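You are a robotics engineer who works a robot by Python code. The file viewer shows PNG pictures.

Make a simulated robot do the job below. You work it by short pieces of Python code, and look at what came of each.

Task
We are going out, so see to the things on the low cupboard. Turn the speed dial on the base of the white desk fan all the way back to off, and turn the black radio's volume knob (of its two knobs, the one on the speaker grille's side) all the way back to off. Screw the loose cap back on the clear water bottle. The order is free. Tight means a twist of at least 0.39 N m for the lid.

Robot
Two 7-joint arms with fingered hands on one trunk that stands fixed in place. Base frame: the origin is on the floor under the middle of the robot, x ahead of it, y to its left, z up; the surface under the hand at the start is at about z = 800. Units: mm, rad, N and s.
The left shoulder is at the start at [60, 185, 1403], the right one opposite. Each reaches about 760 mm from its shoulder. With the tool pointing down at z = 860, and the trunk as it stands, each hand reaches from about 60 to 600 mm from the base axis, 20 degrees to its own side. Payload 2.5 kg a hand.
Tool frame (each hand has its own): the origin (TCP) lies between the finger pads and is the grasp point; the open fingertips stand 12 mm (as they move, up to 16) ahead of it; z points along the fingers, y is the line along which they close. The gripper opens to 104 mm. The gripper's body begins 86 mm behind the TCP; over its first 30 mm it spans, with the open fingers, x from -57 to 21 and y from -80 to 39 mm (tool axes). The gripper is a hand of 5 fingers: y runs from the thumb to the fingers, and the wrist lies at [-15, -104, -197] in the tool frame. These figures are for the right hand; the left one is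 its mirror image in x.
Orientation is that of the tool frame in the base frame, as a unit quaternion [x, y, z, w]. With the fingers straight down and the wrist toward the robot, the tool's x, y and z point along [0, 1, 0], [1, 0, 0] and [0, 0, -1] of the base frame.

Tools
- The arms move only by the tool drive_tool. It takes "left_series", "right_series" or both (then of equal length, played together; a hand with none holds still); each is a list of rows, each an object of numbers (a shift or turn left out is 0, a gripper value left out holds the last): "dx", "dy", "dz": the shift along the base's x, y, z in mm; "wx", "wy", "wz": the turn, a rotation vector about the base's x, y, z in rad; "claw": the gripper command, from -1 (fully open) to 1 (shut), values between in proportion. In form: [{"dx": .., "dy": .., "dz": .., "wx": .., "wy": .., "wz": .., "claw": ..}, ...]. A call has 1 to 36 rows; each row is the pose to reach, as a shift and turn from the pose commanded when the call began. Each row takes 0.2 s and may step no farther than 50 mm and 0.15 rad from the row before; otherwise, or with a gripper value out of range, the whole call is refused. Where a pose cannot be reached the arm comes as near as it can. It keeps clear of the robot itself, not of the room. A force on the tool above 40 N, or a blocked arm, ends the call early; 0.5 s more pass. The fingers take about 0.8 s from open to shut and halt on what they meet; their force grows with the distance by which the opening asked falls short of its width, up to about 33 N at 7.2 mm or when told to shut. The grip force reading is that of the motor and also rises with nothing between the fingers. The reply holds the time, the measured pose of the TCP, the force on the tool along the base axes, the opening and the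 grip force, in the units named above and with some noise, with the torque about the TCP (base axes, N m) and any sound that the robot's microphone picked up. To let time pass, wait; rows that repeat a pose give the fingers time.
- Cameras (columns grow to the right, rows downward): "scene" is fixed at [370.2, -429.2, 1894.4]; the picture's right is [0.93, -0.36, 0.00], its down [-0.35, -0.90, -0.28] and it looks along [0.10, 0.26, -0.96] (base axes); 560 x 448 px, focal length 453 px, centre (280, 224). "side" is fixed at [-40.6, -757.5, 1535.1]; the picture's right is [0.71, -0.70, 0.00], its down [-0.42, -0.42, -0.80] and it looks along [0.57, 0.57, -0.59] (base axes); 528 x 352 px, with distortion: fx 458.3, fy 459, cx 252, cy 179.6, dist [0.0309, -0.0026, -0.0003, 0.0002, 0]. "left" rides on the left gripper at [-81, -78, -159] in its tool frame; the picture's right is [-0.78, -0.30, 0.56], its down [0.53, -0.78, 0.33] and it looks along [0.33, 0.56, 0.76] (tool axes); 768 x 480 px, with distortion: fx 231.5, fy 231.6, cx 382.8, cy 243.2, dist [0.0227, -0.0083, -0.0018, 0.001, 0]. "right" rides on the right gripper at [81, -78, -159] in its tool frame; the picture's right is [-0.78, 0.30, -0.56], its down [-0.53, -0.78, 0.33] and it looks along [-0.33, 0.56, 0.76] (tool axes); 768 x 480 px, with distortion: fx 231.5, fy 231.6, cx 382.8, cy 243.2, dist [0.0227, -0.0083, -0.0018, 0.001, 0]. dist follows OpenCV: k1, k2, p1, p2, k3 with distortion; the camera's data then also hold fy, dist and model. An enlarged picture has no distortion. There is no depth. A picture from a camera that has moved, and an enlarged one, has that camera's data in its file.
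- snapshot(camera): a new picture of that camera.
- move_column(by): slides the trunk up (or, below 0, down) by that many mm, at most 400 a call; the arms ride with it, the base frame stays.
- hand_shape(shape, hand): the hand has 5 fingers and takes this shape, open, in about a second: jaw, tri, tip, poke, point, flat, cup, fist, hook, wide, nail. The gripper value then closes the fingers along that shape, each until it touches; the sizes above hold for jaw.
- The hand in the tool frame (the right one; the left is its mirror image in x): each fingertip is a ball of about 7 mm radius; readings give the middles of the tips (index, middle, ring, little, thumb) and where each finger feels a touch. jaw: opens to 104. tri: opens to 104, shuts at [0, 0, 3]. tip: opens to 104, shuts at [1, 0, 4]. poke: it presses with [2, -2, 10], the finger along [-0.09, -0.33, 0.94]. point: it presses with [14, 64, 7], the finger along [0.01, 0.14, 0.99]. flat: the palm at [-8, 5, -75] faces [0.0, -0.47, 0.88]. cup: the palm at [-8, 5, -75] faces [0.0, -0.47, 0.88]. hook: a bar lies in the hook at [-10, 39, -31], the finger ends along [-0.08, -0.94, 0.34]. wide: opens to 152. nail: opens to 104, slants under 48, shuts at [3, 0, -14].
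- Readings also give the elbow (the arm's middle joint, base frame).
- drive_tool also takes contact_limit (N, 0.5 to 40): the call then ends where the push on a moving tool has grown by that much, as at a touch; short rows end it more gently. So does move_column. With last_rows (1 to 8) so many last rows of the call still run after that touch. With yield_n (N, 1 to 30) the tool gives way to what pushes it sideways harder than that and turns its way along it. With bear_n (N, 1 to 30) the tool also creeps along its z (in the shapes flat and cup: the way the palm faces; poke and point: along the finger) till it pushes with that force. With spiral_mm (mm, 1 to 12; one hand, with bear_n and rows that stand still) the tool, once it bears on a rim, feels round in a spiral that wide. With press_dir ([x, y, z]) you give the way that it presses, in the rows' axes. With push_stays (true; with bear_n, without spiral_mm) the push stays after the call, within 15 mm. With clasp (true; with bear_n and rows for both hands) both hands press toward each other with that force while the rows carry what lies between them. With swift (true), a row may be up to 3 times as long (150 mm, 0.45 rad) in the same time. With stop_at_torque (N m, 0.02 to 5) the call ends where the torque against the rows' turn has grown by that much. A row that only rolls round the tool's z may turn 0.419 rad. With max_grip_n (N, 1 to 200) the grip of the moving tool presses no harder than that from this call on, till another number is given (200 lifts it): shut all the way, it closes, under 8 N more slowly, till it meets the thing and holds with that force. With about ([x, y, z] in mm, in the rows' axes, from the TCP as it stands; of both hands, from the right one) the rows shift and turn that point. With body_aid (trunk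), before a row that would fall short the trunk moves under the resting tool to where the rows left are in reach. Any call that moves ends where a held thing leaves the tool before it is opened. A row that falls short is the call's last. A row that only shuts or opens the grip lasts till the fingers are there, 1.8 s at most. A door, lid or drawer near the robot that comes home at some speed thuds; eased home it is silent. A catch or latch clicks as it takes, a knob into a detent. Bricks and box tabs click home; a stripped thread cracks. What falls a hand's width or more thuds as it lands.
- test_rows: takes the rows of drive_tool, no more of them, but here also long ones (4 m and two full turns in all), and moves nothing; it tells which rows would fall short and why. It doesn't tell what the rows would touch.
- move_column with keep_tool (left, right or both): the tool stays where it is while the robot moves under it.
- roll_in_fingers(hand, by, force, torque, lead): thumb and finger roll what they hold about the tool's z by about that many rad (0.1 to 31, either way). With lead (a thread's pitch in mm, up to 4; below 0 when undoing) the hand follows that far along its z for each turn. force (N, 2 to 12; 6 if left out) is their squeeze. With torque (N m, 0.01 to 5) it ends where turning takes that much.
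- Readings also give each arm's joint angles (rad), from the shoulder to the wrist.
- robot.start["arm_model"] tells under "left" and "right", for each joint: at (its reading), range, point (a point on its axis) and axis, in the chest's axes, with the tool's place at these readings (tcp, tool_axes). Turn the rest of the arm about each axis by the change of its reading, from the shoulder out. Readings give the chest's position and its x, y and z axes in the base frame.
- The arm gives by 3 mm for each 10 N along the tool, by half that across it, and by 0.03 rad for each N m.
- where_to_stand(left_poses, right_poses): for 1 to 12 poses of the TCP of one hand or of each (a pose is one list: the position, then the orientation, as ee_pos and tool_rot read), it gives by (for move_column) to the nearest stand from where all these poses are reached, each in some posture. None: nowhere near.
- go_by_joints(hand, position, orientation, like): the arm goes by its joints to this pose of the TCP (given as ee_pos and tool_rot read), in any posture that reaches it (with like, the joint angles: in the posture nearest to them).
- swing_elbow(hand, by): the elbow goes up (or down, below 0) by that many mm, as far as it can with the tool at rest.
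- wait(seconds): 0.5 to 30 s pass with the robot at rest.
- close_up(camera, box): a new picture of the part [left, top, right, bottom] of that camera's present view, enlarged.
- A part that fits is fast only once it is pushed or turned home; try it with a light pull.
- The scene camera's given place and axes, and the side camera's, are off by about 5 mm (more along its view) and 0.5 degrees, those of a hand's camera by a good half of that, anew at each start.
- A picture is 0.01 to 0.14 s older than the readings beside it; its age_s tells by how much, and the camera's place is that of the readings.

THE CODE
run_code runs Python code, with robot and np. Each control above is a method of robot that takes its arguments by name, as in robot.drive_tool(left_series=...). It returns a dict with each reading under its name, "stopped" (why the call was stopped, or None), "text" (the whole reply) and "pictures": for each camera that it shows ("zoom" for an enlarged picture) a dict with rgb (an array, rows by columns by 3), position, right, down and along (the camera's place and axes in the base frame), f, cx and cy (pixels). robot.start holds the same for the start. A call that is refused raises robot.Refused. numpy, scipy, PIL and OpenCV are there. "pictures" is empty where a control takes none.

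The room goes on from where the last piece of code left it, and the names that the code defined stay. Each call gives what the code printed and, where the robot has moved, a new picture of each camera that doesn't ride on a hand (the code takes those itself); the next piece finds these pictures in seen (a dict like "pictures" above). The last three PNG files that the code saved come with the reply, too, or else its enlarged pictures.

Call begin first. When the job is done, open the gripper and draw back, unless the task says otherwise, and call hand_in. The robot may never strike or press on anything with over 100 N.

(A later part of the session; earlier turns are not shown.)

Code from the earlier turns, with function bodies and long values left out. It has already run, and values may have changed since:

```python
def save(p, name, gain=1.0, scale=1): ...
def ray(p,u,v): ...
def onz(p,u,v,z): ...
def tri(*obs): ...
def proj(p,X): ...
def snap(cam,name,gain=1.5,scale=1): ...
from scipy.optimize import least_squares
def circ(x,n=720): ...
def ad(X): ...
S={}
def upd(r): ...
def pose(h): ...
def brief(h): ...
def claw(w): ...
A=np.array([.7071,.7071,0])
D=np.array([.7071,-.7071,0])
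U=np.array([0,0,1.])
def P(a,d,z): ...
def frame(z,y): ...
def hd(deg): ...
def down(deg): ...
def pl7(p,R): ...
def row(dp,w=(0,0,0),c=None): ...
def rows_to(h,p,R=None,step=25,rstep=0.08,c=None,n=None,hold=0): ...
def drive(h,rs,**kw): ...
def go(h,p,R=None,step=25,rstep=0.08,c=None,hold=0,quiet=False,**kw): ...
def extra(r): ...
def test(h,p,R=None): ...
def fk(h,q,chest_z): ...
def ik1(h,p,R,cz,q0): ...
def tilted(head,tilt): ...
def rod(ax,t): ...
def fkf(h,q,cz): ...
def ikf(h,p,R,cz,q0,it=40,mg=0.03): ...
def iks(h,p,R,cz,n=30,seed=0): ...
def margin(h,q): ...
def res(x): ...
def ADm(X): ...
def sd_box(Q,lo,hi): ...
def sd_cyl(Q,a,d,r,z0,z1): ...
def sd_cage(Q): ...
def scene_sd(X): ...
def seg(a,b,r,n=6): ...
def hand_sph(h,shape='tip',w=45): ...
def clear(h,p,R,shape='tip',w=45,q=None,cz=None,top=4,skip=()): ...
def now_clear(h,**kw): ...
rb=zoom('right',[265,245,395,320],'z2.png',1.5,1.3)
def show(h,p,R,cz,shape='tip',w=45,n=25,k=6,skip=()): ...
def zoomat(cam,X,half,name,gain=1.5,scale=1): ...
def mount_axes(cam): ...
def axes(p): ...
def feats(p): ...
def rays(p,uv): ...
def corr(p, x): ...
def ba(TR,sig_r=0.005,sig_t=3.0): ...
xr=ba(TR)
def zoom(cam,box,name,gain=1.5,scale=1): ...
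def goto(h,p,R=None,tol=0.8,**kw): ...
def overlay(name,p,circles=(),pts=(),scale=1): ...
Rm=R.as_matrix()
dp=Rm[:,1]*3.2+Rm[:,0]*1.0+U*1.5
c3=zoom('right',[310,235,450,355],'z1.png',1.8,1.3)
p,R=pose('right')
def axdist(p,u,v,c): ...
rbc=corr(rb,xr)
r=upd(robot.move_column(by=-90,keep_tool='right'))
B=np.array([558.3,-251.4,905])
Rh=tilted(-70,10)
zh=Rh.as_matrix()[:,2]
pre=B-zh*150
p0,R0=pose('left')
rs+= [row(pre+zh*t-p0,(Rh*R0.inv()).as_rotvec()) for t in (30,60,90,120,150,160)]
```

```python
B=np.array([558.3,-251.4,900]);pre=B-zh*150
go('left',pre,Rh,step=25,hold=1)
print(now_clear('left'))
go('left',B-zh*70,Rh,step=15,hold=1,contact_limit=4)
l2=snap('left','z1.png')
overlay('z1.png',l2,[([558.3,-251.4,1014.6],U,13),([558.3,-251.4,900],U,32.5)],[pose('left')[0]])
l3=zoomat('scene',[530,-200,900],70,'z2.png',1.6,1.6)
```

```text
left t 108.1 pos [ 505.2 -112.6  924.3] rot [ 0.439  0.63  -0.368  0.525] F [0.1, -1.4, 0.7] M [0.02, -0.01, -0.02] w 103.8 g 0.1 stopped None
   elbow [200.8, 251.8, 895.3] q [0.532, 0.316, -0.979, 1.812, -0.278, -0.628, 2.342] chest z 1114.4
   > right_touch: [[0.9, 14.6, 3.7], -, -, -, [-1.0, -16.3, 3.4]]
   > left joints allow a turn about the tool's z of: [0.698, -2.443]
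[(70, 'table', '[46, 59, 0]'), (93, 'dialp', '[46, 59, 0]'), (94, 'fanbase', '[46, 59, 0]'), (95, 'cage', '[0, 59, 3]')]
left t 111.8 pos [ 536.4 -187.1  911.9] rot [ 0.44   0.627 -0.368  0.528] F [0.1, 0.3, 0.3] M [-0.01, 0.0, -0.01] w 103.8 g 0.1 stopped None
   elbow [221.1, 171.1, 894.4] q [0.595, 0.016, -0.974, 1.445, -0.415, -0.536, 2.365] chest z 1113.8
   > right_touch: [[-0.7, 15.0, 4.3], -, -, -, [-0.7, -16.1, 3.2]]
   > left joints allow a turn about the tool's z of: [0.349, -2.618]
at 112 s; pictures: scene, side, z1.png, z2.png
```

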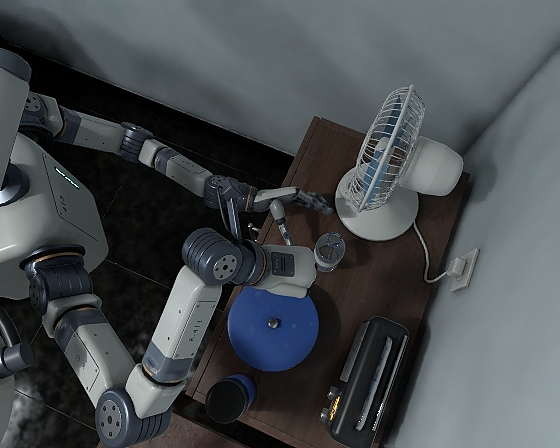

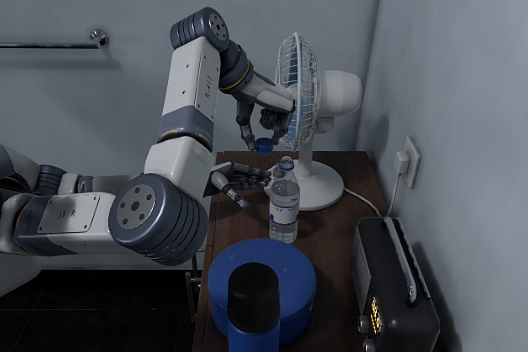

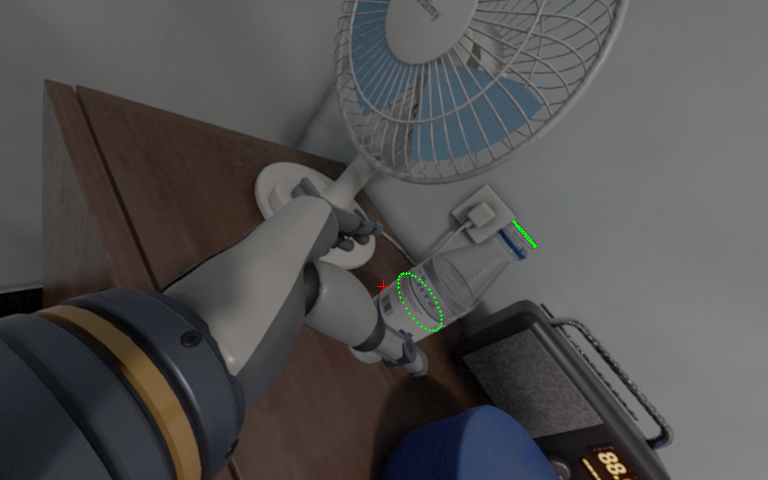

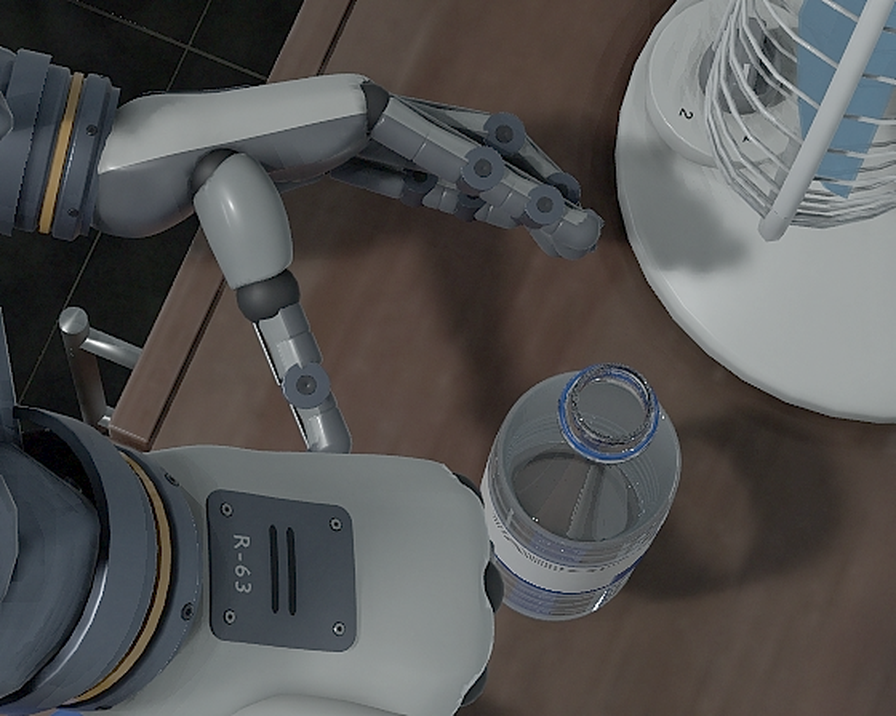

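```python
go('left',B,Rh,step=8,hold=2,contact_limit=2.5)
l2=zoom('left',[300,150,560,400],'z1.png',1.8,1.3)
overlay('z1.png',l2,[([558.3,-251.4,1014.6],U,13),([558.3,-251.4,900],U,32.5)],[pose('left')[0]],1.3)
l3=zoomat('scene',[545,-240,900],56,'z2.png',1.6,1.6)
r3=zoomat('right',[558,-251,930],110,'z3.png',1.6,1.3)
overlay('z3.png',r3,[([558.3,-251.4,1014.6],U,13),([558.3,-251.4,900],U,32.5)],[pose('left')[0]],1.3)
```

```text
left t 117.5 pos [ 557.  -249.5  900. ] rot [ 0.44   0.625 -0.372  0.527] F [0.2, 0.0, -0.4] M [0.0, 0.02, -0.01] w 103.8 g 0.0 stopped None
   elbow [249.2, 116.3, 933.9] q [0.77, -0.188, -1.114, 1.044, -0.635, -0.476, 2.733] chest z 1113.4
   > left_mean force: [0.15, 0.1, 0.17]
   > right_mean force: [-0.08, 0.29, -0.09]
   > right_touch: [[0.7, 15.0, 3.5], -, -, -, [-0.1, -16.6, 3.3]]
   > left joints allow a turn about the tool's z of: [0.175, -1.396]
at 118 s; pictures: scene, side, z1.png, z2.png, z3.png
```

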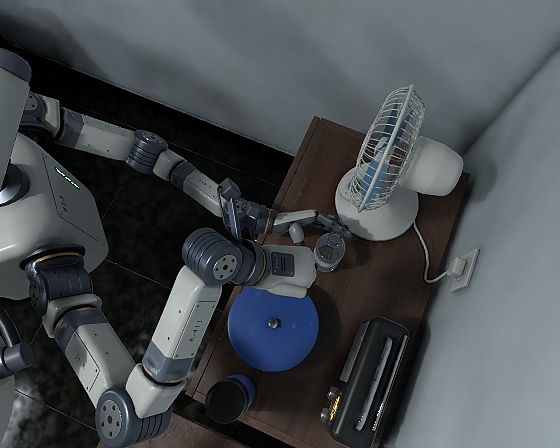

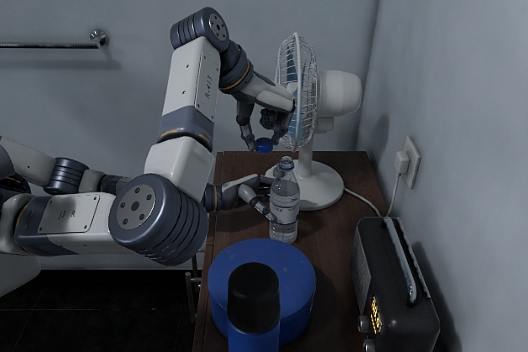

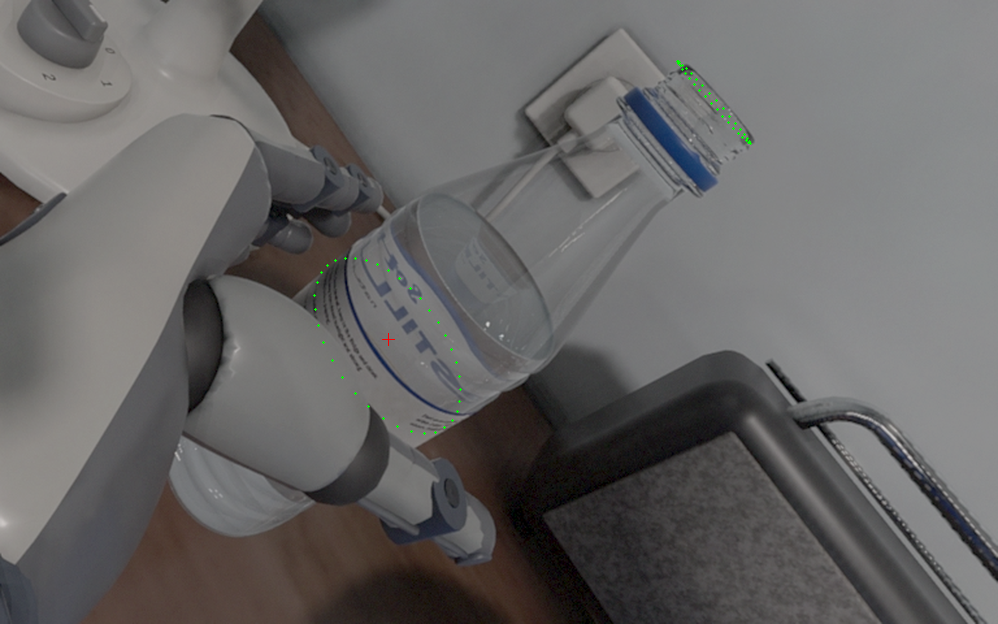

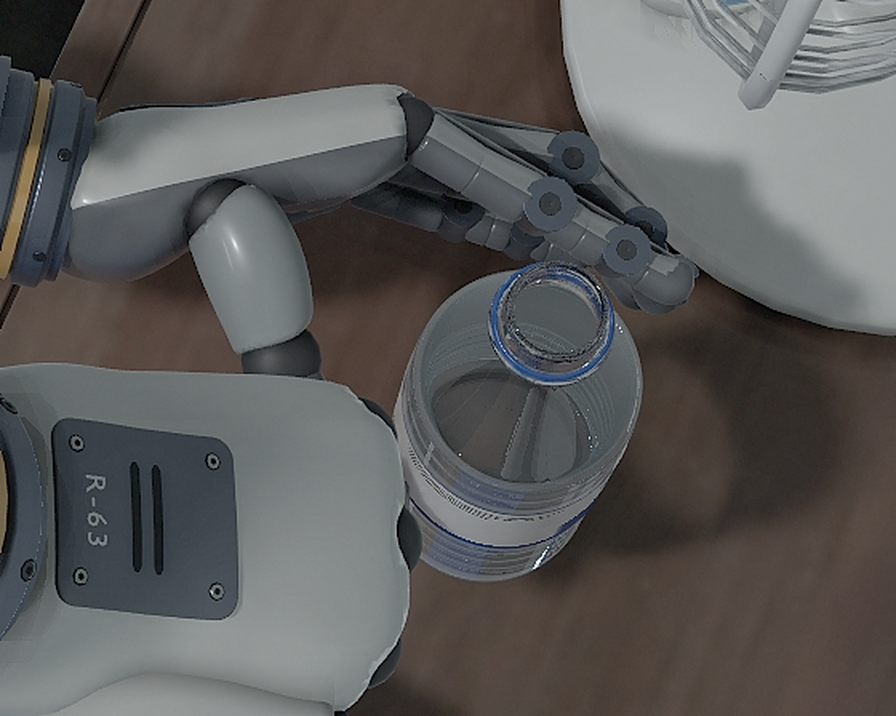

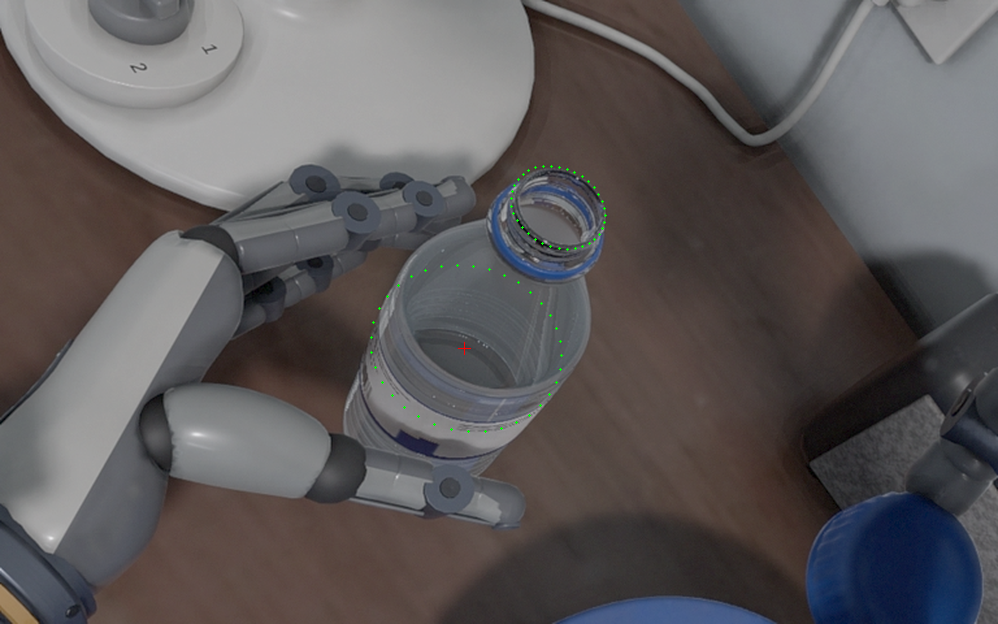

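```python
drive('left',[row([0.7,-2.8,0],c=claw(82))]*3);brief('left')
r=drive('left',[row([0,0,0],c=1)]*3,max_grip_n=5);brief('left');extra(r);print(S['left_fingertips'])
l2=zoom('left',[300,150,560,400],'z1.png',1.8,1.3)
overlay('z1.png',l2,[([558.3,-251.4,1014.6],U,13),([558.3,-251.4,900],U,32.5)],[pose('left')[0]],1.3)
r3=zoomat('right',[558,-251,930],110,'z3.png',1.6,1.3)
overlay('z3.png',r3,[([558.3,-251.4,1014.6],U,13),([558.3,-251.4,900],U,32.5)],[pose('left')[0]],1.3)
```

```text
left t 121.5 pos [ 557.9 -254.9  900.9] rot [ 0.44   0.625 -0.372  0.527] F [-0.9, -1.6, 0.8] M [0.05, 0.02, 0.0] w 75.1 g 0.1 stopped None
left t 123.7 pos [ 558.7 -254.3  900.1] rot [ 0.44   0.625 -0.371  0.527] F [1.7, 0.1, 0.5] M [0.02, -0.03, -0.01] w 57.1 g 5.3 stopped None
   > left_mean force: [0.73, 0.43, -0.15]
   > left_touch: [[-5.2, 28.5, 1.4], [10.8, 28.9, 3.5], [27.3, 29.4, 1.7], -, [0.3, -33.2, 1.5]]
   > right_mean force: [-0.03, 0.11, -0.15]
   > right_touch: [[0.4, 15.1, 3.1], -, -, -, [-1.5, -16.8, 3.4]]
   > left joints allow a turn about the tool's z of: [0.175, -1.396]
[[-5.7, 34.6, 3.8], [11.1, 34.0, 3.6], [26.9, 34.7, -0.1], [43.1, 30.7, -13.2], [0.2, -38.7, 3.1]]
at 124 s; pictures: scene, side, z1.png, z3.png
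```

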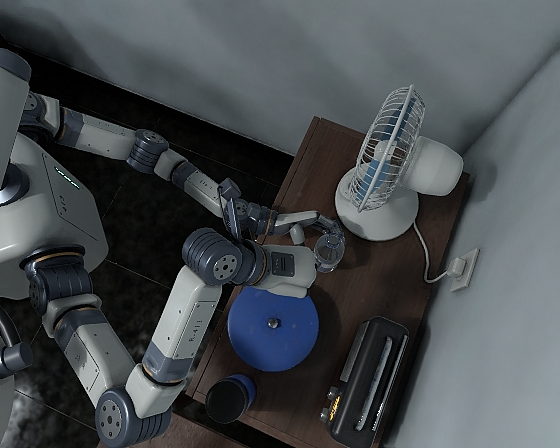

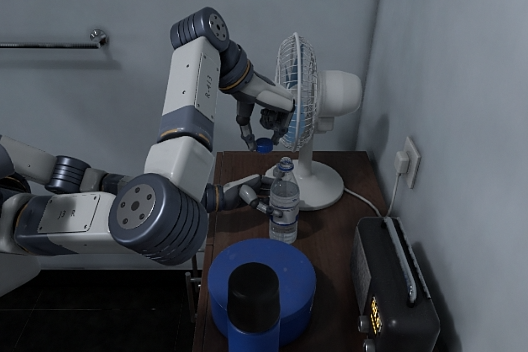

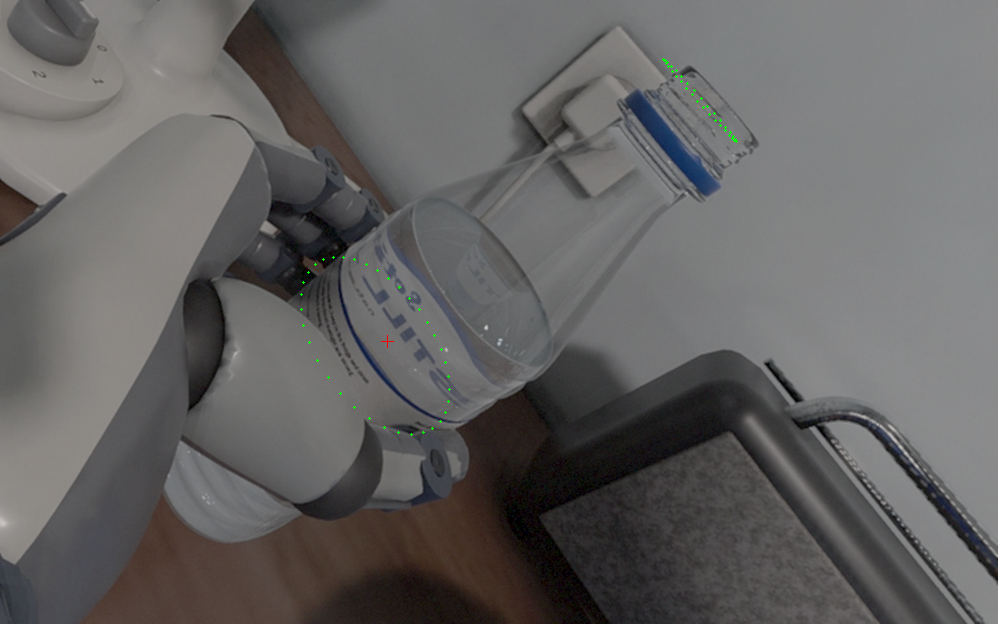

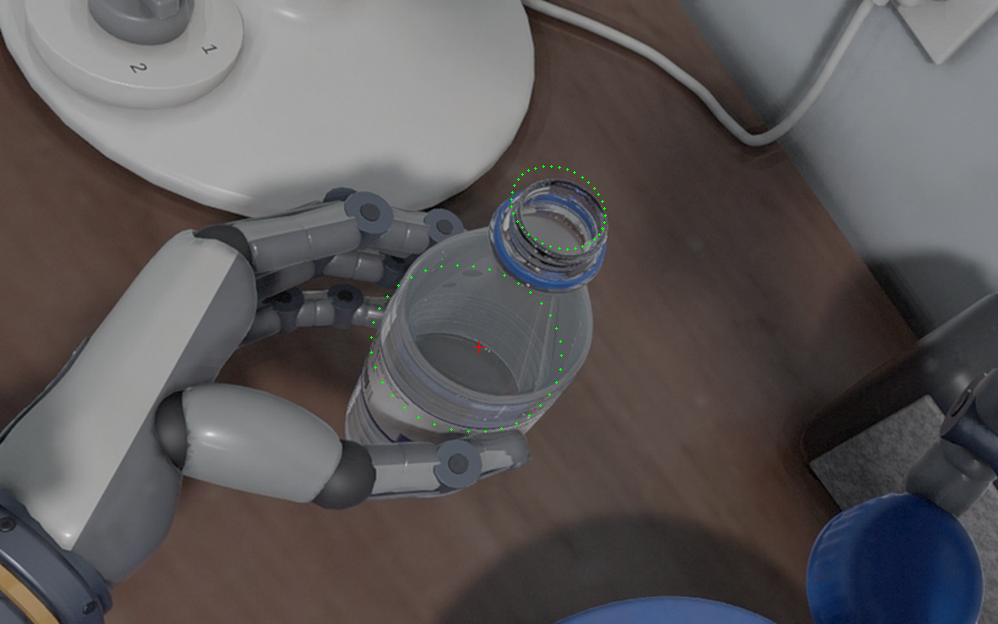

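```python
r=drive('left',[row([0,0,0],c=1)]*4,max_grip_n=22);brief('left');extra(r);print(S['left_fingertips'])
l4=zoomat('left',[556,-254,1005],64,'z1.png',1.8,1)
r4=zoomat('right',[556,-254,1005],64,'z2.png',1.6,1)
r5=zoomat('right',[558,-251,900],110,'z3.png',1.6,1.3)
sd4=zoomat('side',[556,-254,905],80,'z4.png',1.6,2)
```

```text
left t 127.2 pos [ 558.6 -254.5  900. ] rot [ 0.441  0.625 -0.37   0.527] F [1.5, -0.2, 0.3] M [0.06, -0.14, -0.02] w 51.1 g 22.2 stopped None
   > left_mean force: [1.02, -0.14, 0.2]
   > left_touch: [[-5.3, 28.1, 2.0], [11.8, 28.1, 4.1], [26.5, 26.6, -0.8], [42.1, 24.3, -9.5], [0.3, -32.6, 2.1]]
   > right_mean force: [0.15, -0.32, -0.09]
   > right_touch: [[0.1, 15.7, 3.4], -, -, -, [-0.7, -16.5, 3.3]]
   > left joints allow a turn about the tool's z of: [0.175, -1.396]
[[-5.7, 31.5, 3.1], [10.8, 33.0, 4.9], [28.2, 33.5, 0.3], [43.0, 28.7, -13.2], [0.0, -35.7, 3.4]]
at 128 s; pictures: scene, side, z2.png, z3.png, z4.png
```

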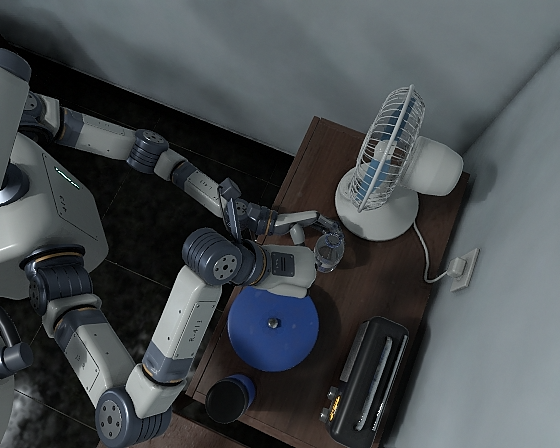

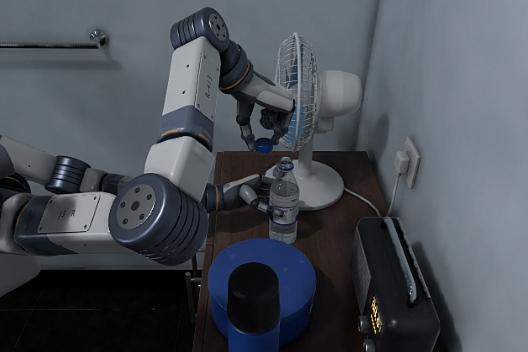

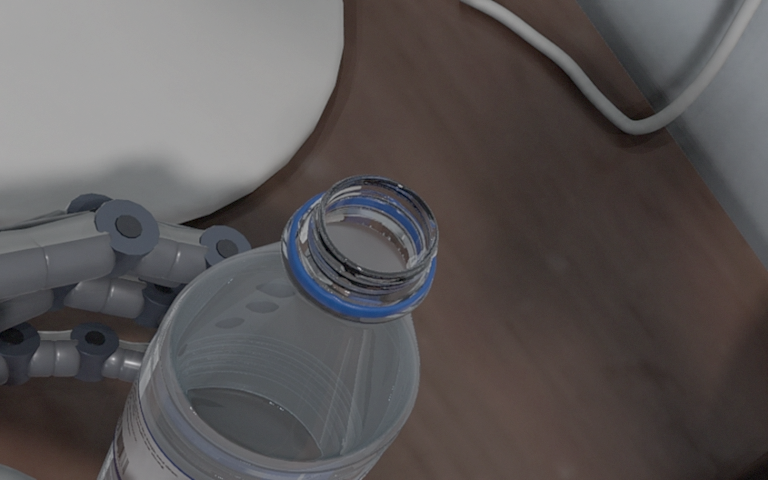

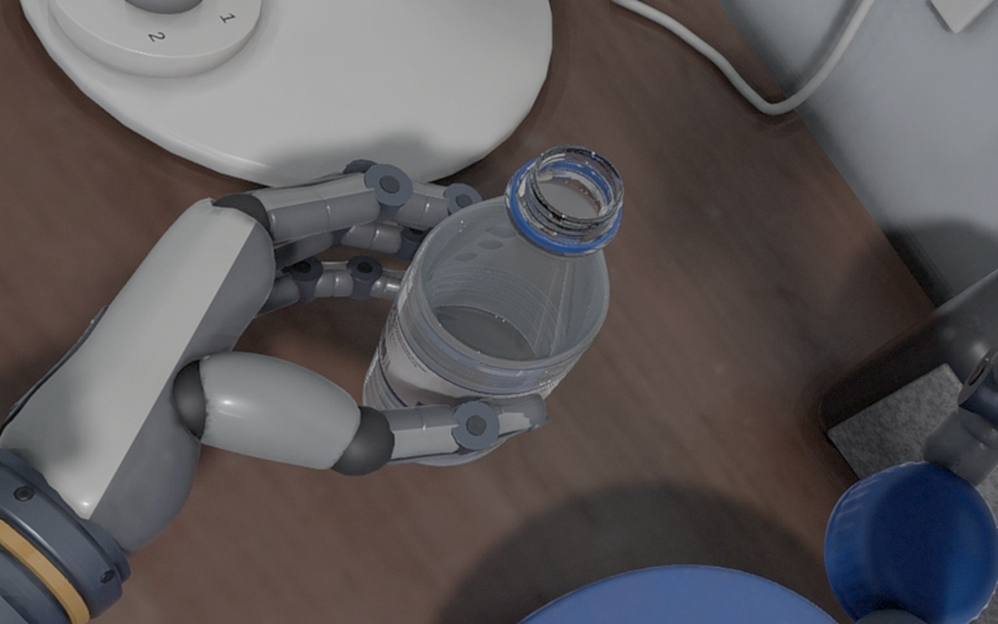

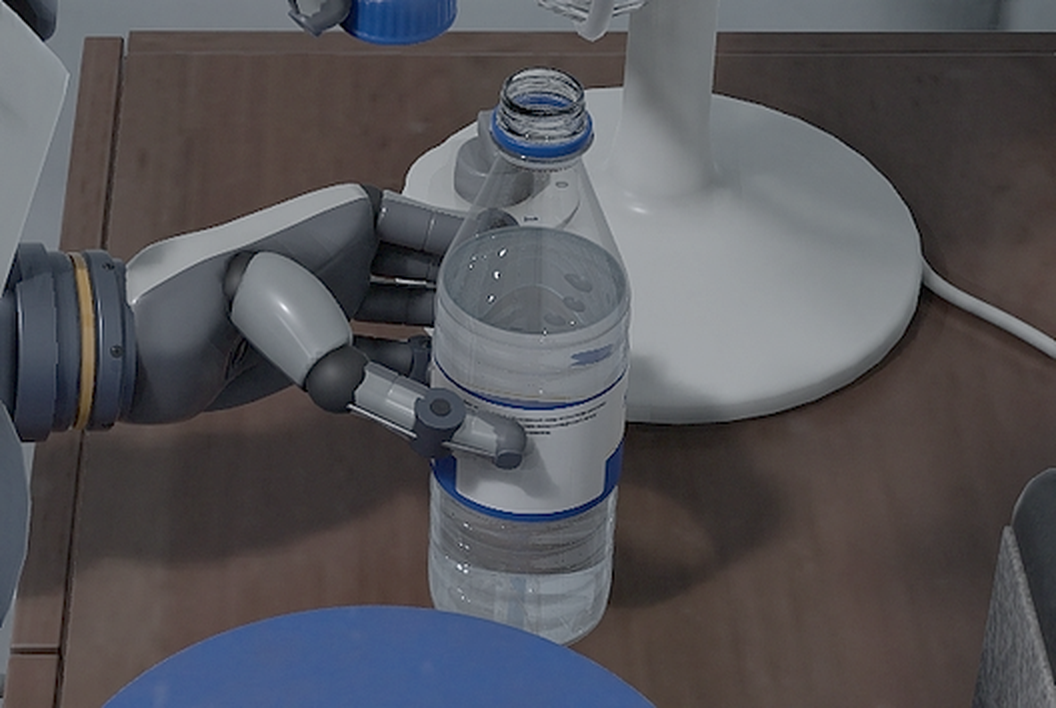

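```python
M=onz(r4,379,226,1014.6);print(M,ad(M))
for sh in (0,20):
  for hdg in (20,10,0,-10,-20,-30,-45,-60,-75):
    p=M-A*sh;R=down(hdg)
    q,ok=ikf('right',p,R,1113,S['right_joint angles'])
    print(sh,hdg,ok,np.round(q,2),clear('right',p,R,'tip',40,q,1113,skip=('bottle',),top=2))
save(l4,'z1.png',1.8)
```

```text
[ 556.093 -252.443 1014.6  ] [ 214.711  571.716 1014.6  ]
0 20 True [ 1.98  0.95 -1.83  1.4   1.73 -1.04  0.1 ] [(9, 'cage', '[8, 32, -52]'), (69, 'flask', 'upper')]
0 10 True [ 2.01  0.95 -1.85  1.47  1.59 -1.06  0.37] [(11, 'cage', '[8, 32, -52]'), (73, 'flask', 'upper')]
0 0 True [ 2.03  0.93 -1.88  1.52  1.47 -1.11  0.64] [(13, 'cage', '[9, 31, -69]'), (78, 'flask', 'upper')]
0 -10 True [ 2.05  0.89 -1.91  1.55  1.38 -1.18  0.87] [(16, 'cage', '[9, 31, -69]'), (85, 'flask', 'upper')]
0 -20 True [ 2.06  0.84 -1.93  1.55  1.33 -1.26  1.08] [(20, 'cage', '[9, 31, -69]'), (94, 'flask', 'upper')]
0 -30 True [ 2.07  0.78 -1.95  1.53  1.3  -1.35  1.27] [(25, 'cage', '[9, 31, -69]'), (103, 'flask', 'upper')]
0 -45 True [ 2.06  0.68 -1.96  1.45  1.3  -1.5   1.51] [(33, 'cage', '[9, 31, -69]'), (117, 'flask', 'upper')]
0 -60 True [ 2.03  0.58 -1.97  1.33  1.33 -1.64  1.7 ] [(24, 'cage', '[87, -87, -172]'), (133, 'flask', 'upper')]
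0 -75 True [ 1.99  0.47 -1.97  1.16  1.38 -1.76  1.87] [(-5, 'cage', '[87, -87, -172]'), (142, 'radio', '[0, 27, 3]')]
20 20 True [ 2.    1.02 -1.84  1.46  1.73 -1.05  0.08] [(29, 'cage', '[8, 32, -52]'), (66, 'flask', 'upper')]
20 10 True [ 2.03  1.02 -1.86  1.53  1.59 -1.07  0.36] [(31, 'cage', '[8, 32, -52]'), (69, 'flask', 'upper')]
20 0 True [ 2.05  1.   -1.88  1.58  1.47 -1.12  0.62] [(33, 'cage', '[9, 31, -69]'), (74, 'flask', 'upper')]
20 -10 True [ 2.07  0.96 -1.9   1.61  1.38 -1.19  0.86] [(36, 'cage', '[9, 31, -69]'), (80, 'flask', 'upper')]
20 -20 True [ 2.08  0.91 -1.93  1.61  1.32 -1.28  1.07] [(40, 'cage', '[9, 31, -69]'), (87, 'flask', 'upper')]
20 -30 True [ 2.09  0.86 -1.95  1.6   1.29 -1.37  1.26] [(45, 'cage', '[9, 31, -69]'), (96, 'flask', 'upper')]
20 -45 True [ 2.08  0.76 -1.96  1.53  1.29 -1.51  1.51] [(52, 'cage', '[5, 22, -92]'), (108, 'flask', 'upper')]
20 -60 True [ 2.05  0.65 -1.97  1.42  1.32 -1.65  1.72] [(31, 'cage', '[87, -87, -172]'), (122, 'flask', 'upper')]
20 -75 True [ 2.02  0.55 -1.97  1.27  1.37 -1.77  1.89] [(2, 'cage', '[87, -87, -172]'), (132, 'radio', '[0, 27, 3]')]
at 128 s; pictures: z1.png
```

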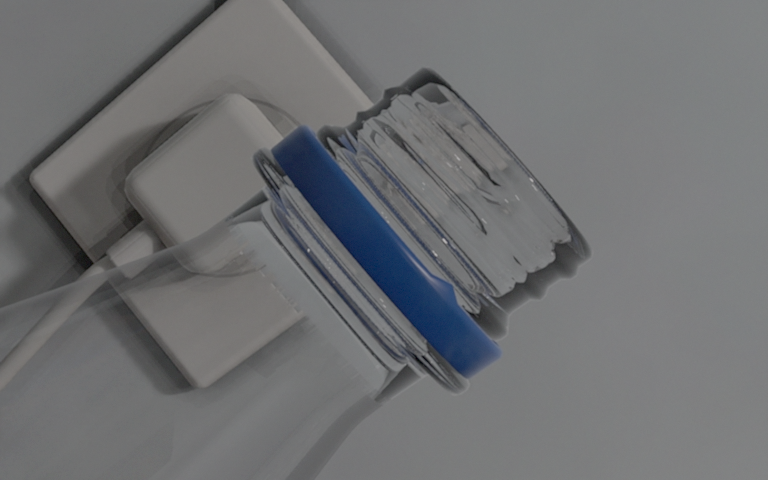

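```python
Rs=down(-22)
go('right',[510,-270,1075],Rs,step=20,hold=1)
go('right',[M[0],M[1],1042],Rs,step=8,hold=2,contact_limit=3)
print(now_clear('right'))
l5=zoomat('left',[556,-252,1020],64,'z1.png',1.8,1.3)
r5=zoom('right',[310,235,450,355],'z2.png',1.8,1.3)
s5=zoomat('scene',[570,-240,1060],60,'z3.png',1.6,1.6)
```

```text
right t 131.7 pos [ 511.6 -269.4 1073.5] rot [ 0.829  0.559 -0.002  0.   ] F [0.2, -0.4, 0.4] M [-0.03, 0.0, -0.02] w 25.6 g 9.5 stopped None
   elbow [206.5, -392.6, 1212.4] q [2.185, 0.949, -1.833, 1.66, 1.379, -1.47, 1.054] chest z 1114.3
   > left_touch: [[-4.7, 28.3, 2.3], [10.8, 28.2, 2.7], [26.5, 27.0, 0.7], [41.9, 24.0, -9.9], [-0.7, -31.8, 2.7]]
   > right_touch: [[-0.2, 14.9, 2.7], -, -, -, [-0.7, -17.3, 3.2]]
   > right joints allow a turn about the tool's z of: [1.571, -1.92]
right t 134.6 pos [ 554.2 -253.8 1042. ] rot [0.829 0.559 0.003 0.001] F [0.6, -0.2, 1.3] M [0.0, 0.05, 0.01] w 25.6 g 9.9 stopped None
   elbow [232.5, -370.8, 1206.7] q [2.087, 0.824, -1.878, 1.517, 1.346, -1.34, 1.079] chest z 1113.7
   > left_mean force: [0.39, -0.07, -0.02]
   > left_touch: [[-5.0, 27.8, 2.5], [11.0, 28.3, 3.8], [27.3, 27.3, 1.3], [41.5, 24.2, -10.0], [0.7, -31.5, 2.5]]
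   > right_mean force: [-0.34, -0.21, 0.62]
   > right_touch: [[0.3, 14.9, 3.0], -, -, -, [-1.0, -16.3, 3.1]]
   > right joints allow a turn about the tool's z of: [1.396, -1.571]
[(15, 'bottle', '[0, -20, 3]'), (25, 'cage', '[6, 34, -36]'), (102, 'flask', 'upper'), (143, 'neck', '[5, 35, -20]')]
at 136 s; pictures: scene, side, z1.png, z2.png, z3.png
```

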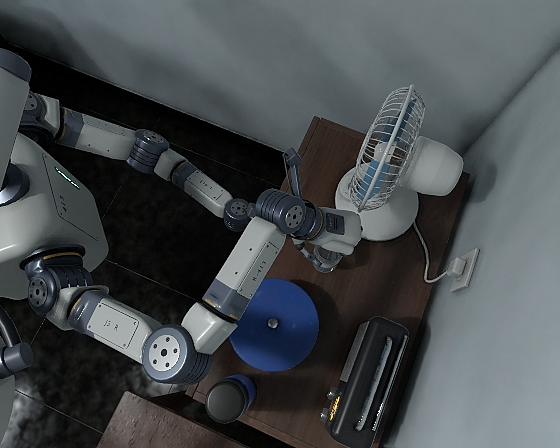

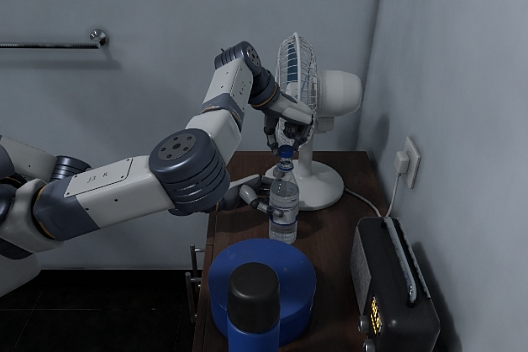

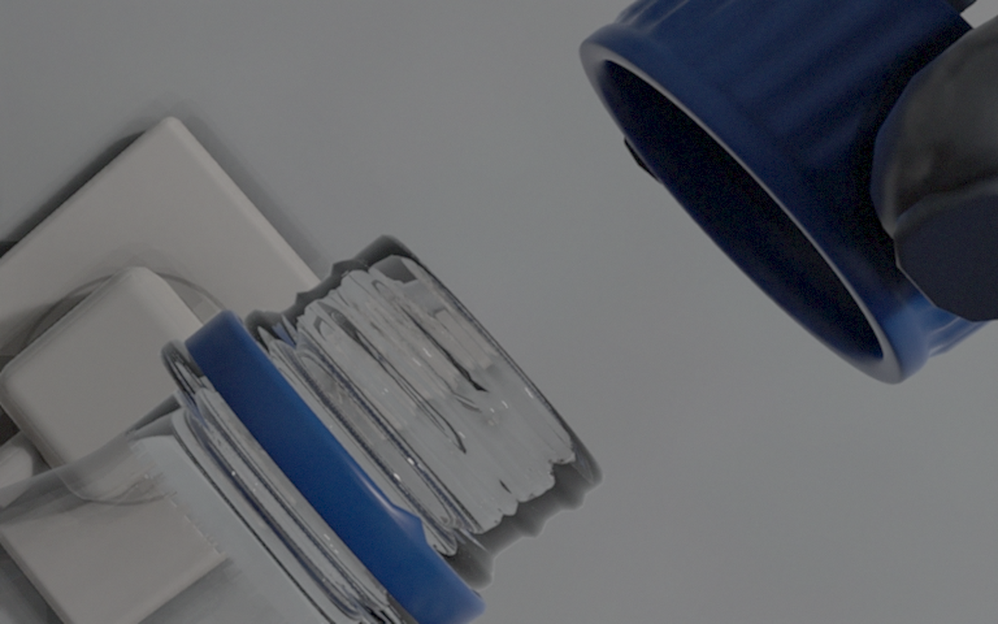

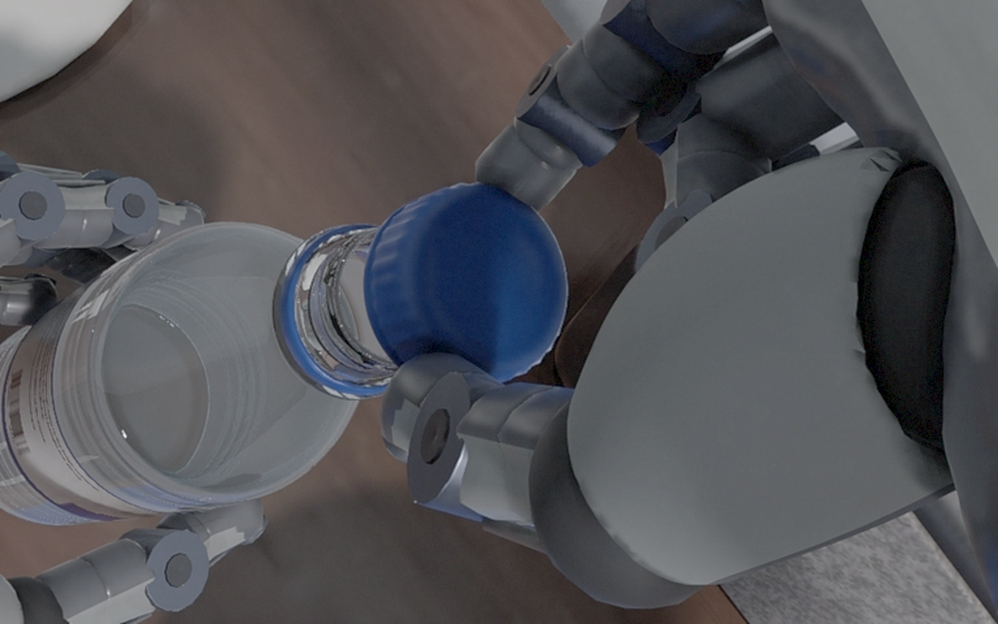

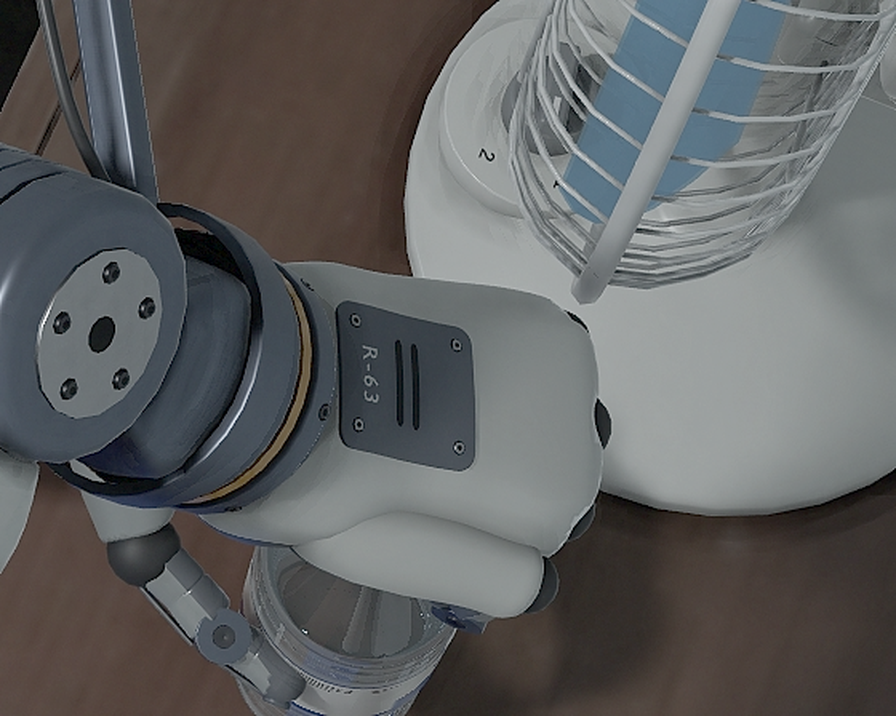

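```python
sd5=zoomat('side',[556,-252,1020],44,'z1.png',1.8,2)
def fitcirc(p,uv,c0,r,scale=1,fixr=True):
    uv=np.array(uv,float)/scale;W=rays(p,uv);o=np.array(p['position'])
    def f(x):
        n=np.array([x[3],x[4],1.]);n/=np.linalg.norm(n);e1=np.cross(n,[1,0,0]);e1/=np.linalg.norm(e1);e2=np.cross(n,e1)
        t=np.linspace(0,2*np.pi,4000)[:,None];Pp=x[:3]+r*(np.cos(t)*e1+np.sin(t)*e2)-o
        Pp/=np.linalg.norm(Pp,axis=1)[:,None];L=np.linalg.norm(x[:3]-o)
        return [np.min(np.linalg.norm(Pp-w,axis=1))*L for w in W]
    s=least_squares(f,np.r_[c0,0.,0.],x_scale=[1,1,1,.05,.05],diff_step=None,jac=lambda x:np.array([(np.array(f(x+e))-np.array(f(x-e)))/(2*np.linalg.norm(e)) for e in np.diag([.02,.02,.02,.002,.002])]).T)
    return s.x,np.round(s.fun,2)
# left-camera: ends of the major axes
def ends(p,a,b,scale,ref):
    o=np.array(p['position']);L=np.linalg.norm(np.array(ref)-o);W=rays(p,np.array([a,b])/scale);Q=o+W*L
    return Q.mean(0),np.linalg.norm(Q[0]-Q[1]),np.degrees(np.arcsin((Q[1,2]-Q[0,2])/np.linalg.norm(Q[0]-Q[1])))
print('mouth',ends(l5,(387,234),(603,478),1.3,M))
print('ring',ends(l5,(207,322),(478,622),1.3,M-[0,0,16]))
print('cap',ends(l5,(584,43),(898,381),1.3,M+[0,0,15]))
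print(l5['position'])
print(fitcirc(l5,[(582,48),(598,42),(660,75),(730,140),(800,222),(860,300),(897,365),(890,382),(830,352),(760,292),(690,216),(625,134),(592,82)],M+[0,0,15],16,1.3))
```

```text
mouth (array([ 554.603, -253.244, 1017.553]), np.float64(24.045096595731025), np.float64(-0.18027682514822274))
ring (array([ 554.587, -253.421, 1004.604]), np.float64(31.115163035247328), np.float64(1.216461743426341))
cap (array([ 552.677, -254.017, 1034.465]), np.float64(31.663431166187127), np.float64(-0.28074584521927987))
[ 435.7 -145.8 1009.2]
(array([ 435.7  , -145.8  , 1009.199,   -0.152,    0.074]), array([0., 0., 0., 0., 0., 0., 0., 0., 0., 0., 0., 0., 0.]))
at 138 s; pictures: z1.png
```

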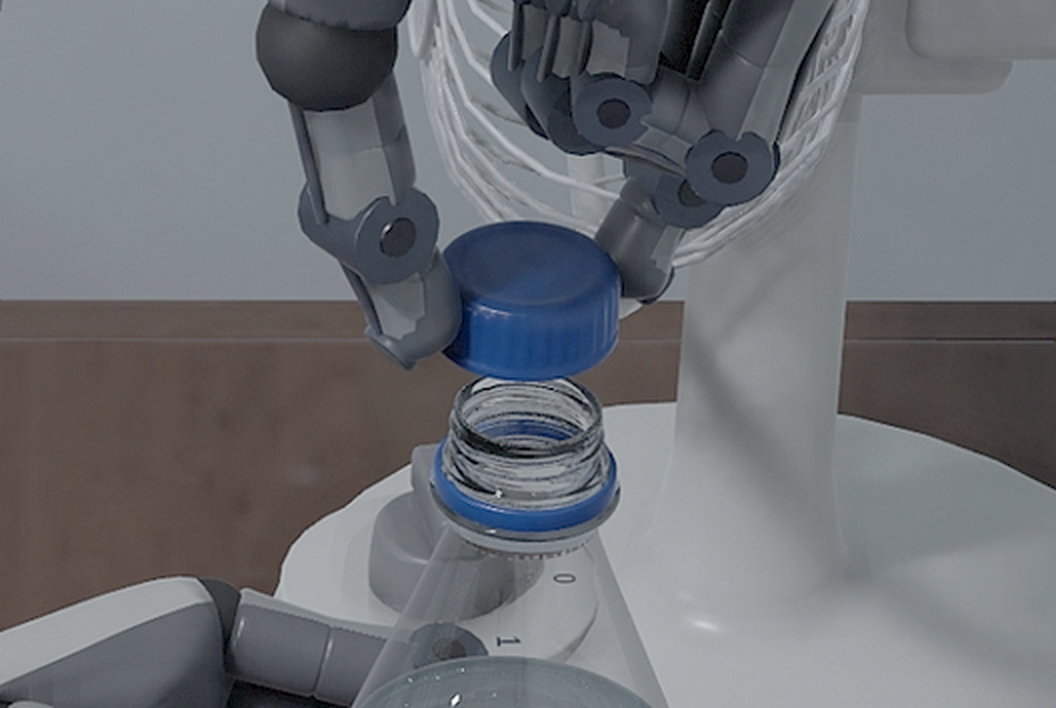

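```python
dp=np.array([0.66,0.75,0])*1.85
r=drive('right',[row(dp+[0,0,-z]) for z in (3,6,9,12,13,13,13)],contact_limit=2);brief('right');extra(r)
l5=zoomat('left',[555,-253,1018],64,'z1.png',1.8,1.3)
sd5=zoomat('side',[556,-252,1020],44,'z2.png',1.8,2)
```

```text
right t 141.1 pos [ 555.4 -251.5 1029.9] rot [0.829 0.559 0.003 0.001] F [0.1, 0.1, 0.0] M [-0.01, -0.01, -0.02] w 26.5 g 9.6 stopped None
   > left_mean force: [0.69, -0.31, 0.43]
   > left_touch: [[-4.9, 27.4, 2.1], [11.3, 27.5, 3.0], [27.0, 26.6, 0.9], [42.2, 24.4, -8.7], [-0.9, -31.6, 1.9]]
   > right_mean force: [0.29, 0.17, -0.54]
   > right_touch: [[0.9, 15.1, 2.4], -, -, -, [0.8, -17.6, 3.2]]
   > right joints allow a turn about the tool's z of: [1.396, -1.745]
at 142 s; pictures: scene, side, z1.png, z2.png
```

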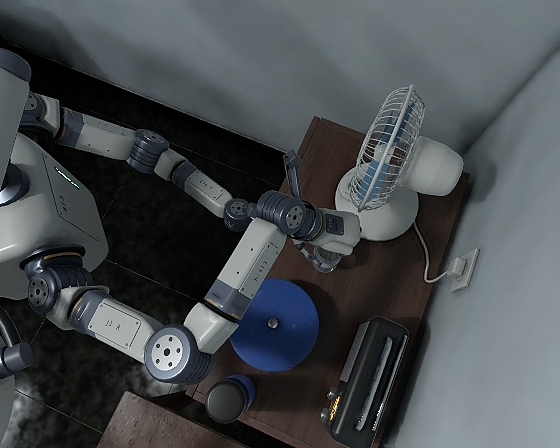

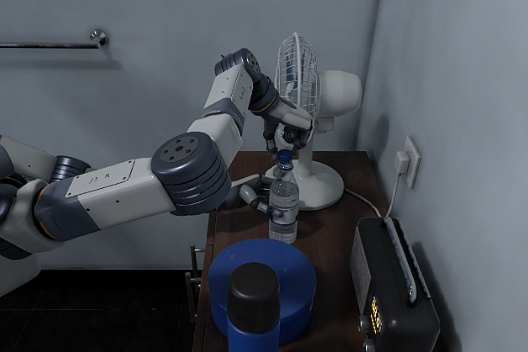

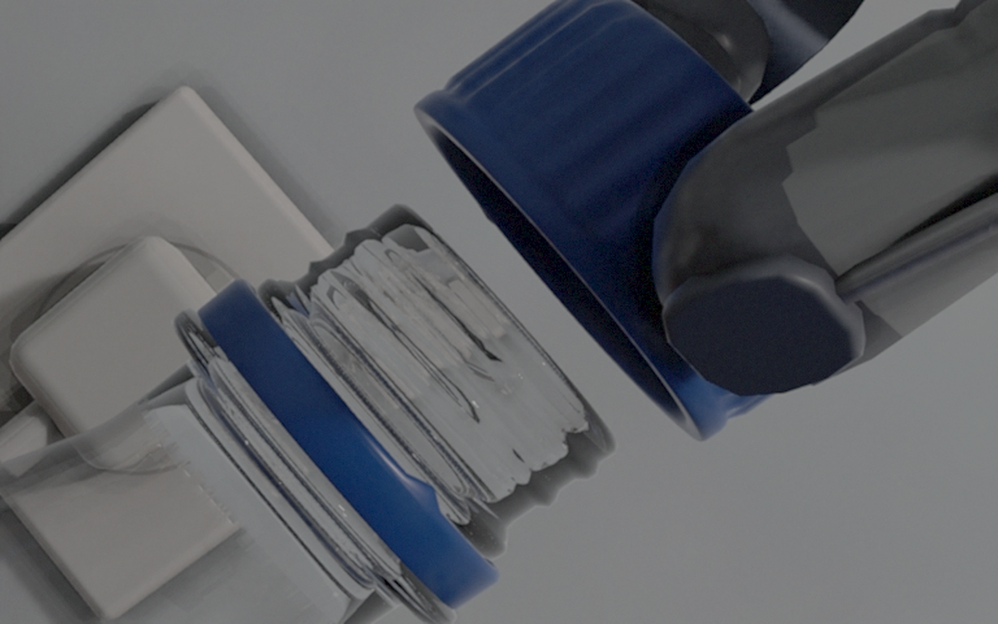

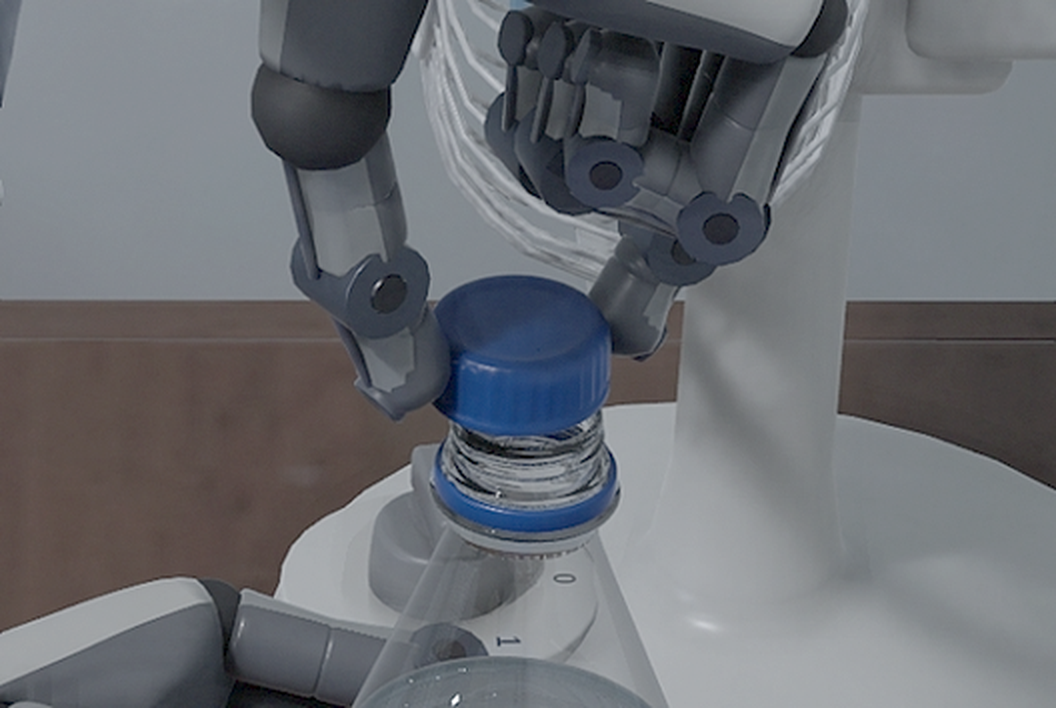

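```python
m_=ends(l5,(399,203),(615,447),1.3,M);c_=ends(l5,(416,102),(704,439),1.3,M+[0,0,5]);print(m_,c_)
lat=np.array([0.66,0.75,0]);e=float((m_[0]-c_[0])@lat);print(e)
dp=D*1.2+lat*e
r=drive('right',[row(dp+[0,0,-z]) for z in (0,1,2,3,3,3)],contact_limit=2);brief('right')
l5=zoomat('left',[555,-253,1018],64,'z1.png',1.8,1.3)
sd5=zoomat('side',[556,-252,1020],44,'z2.png',1.8,2)
```

```text
(array([ 554.666, -253.177, 1017.542]), np.float64(24.063284637881374), np.float64(-0.20370738584543993)) (array([ 555.024, -252.123, 1022.366]), np.float64(32.237249523915295), np.float64(-1.3513214573783952))
-1.0264423503731346
right t 145.0 pos [ 556.3 -253.6 1027.2] rot [0.829 0.559 0.003 0.001] F [-0.1, 0.8, 0.8] M [-0.01, 0.0, 0.0] w 27.2 g 9.8 stopped None
at 145 s; pictures: scene, side, z1.png, z2.png
```

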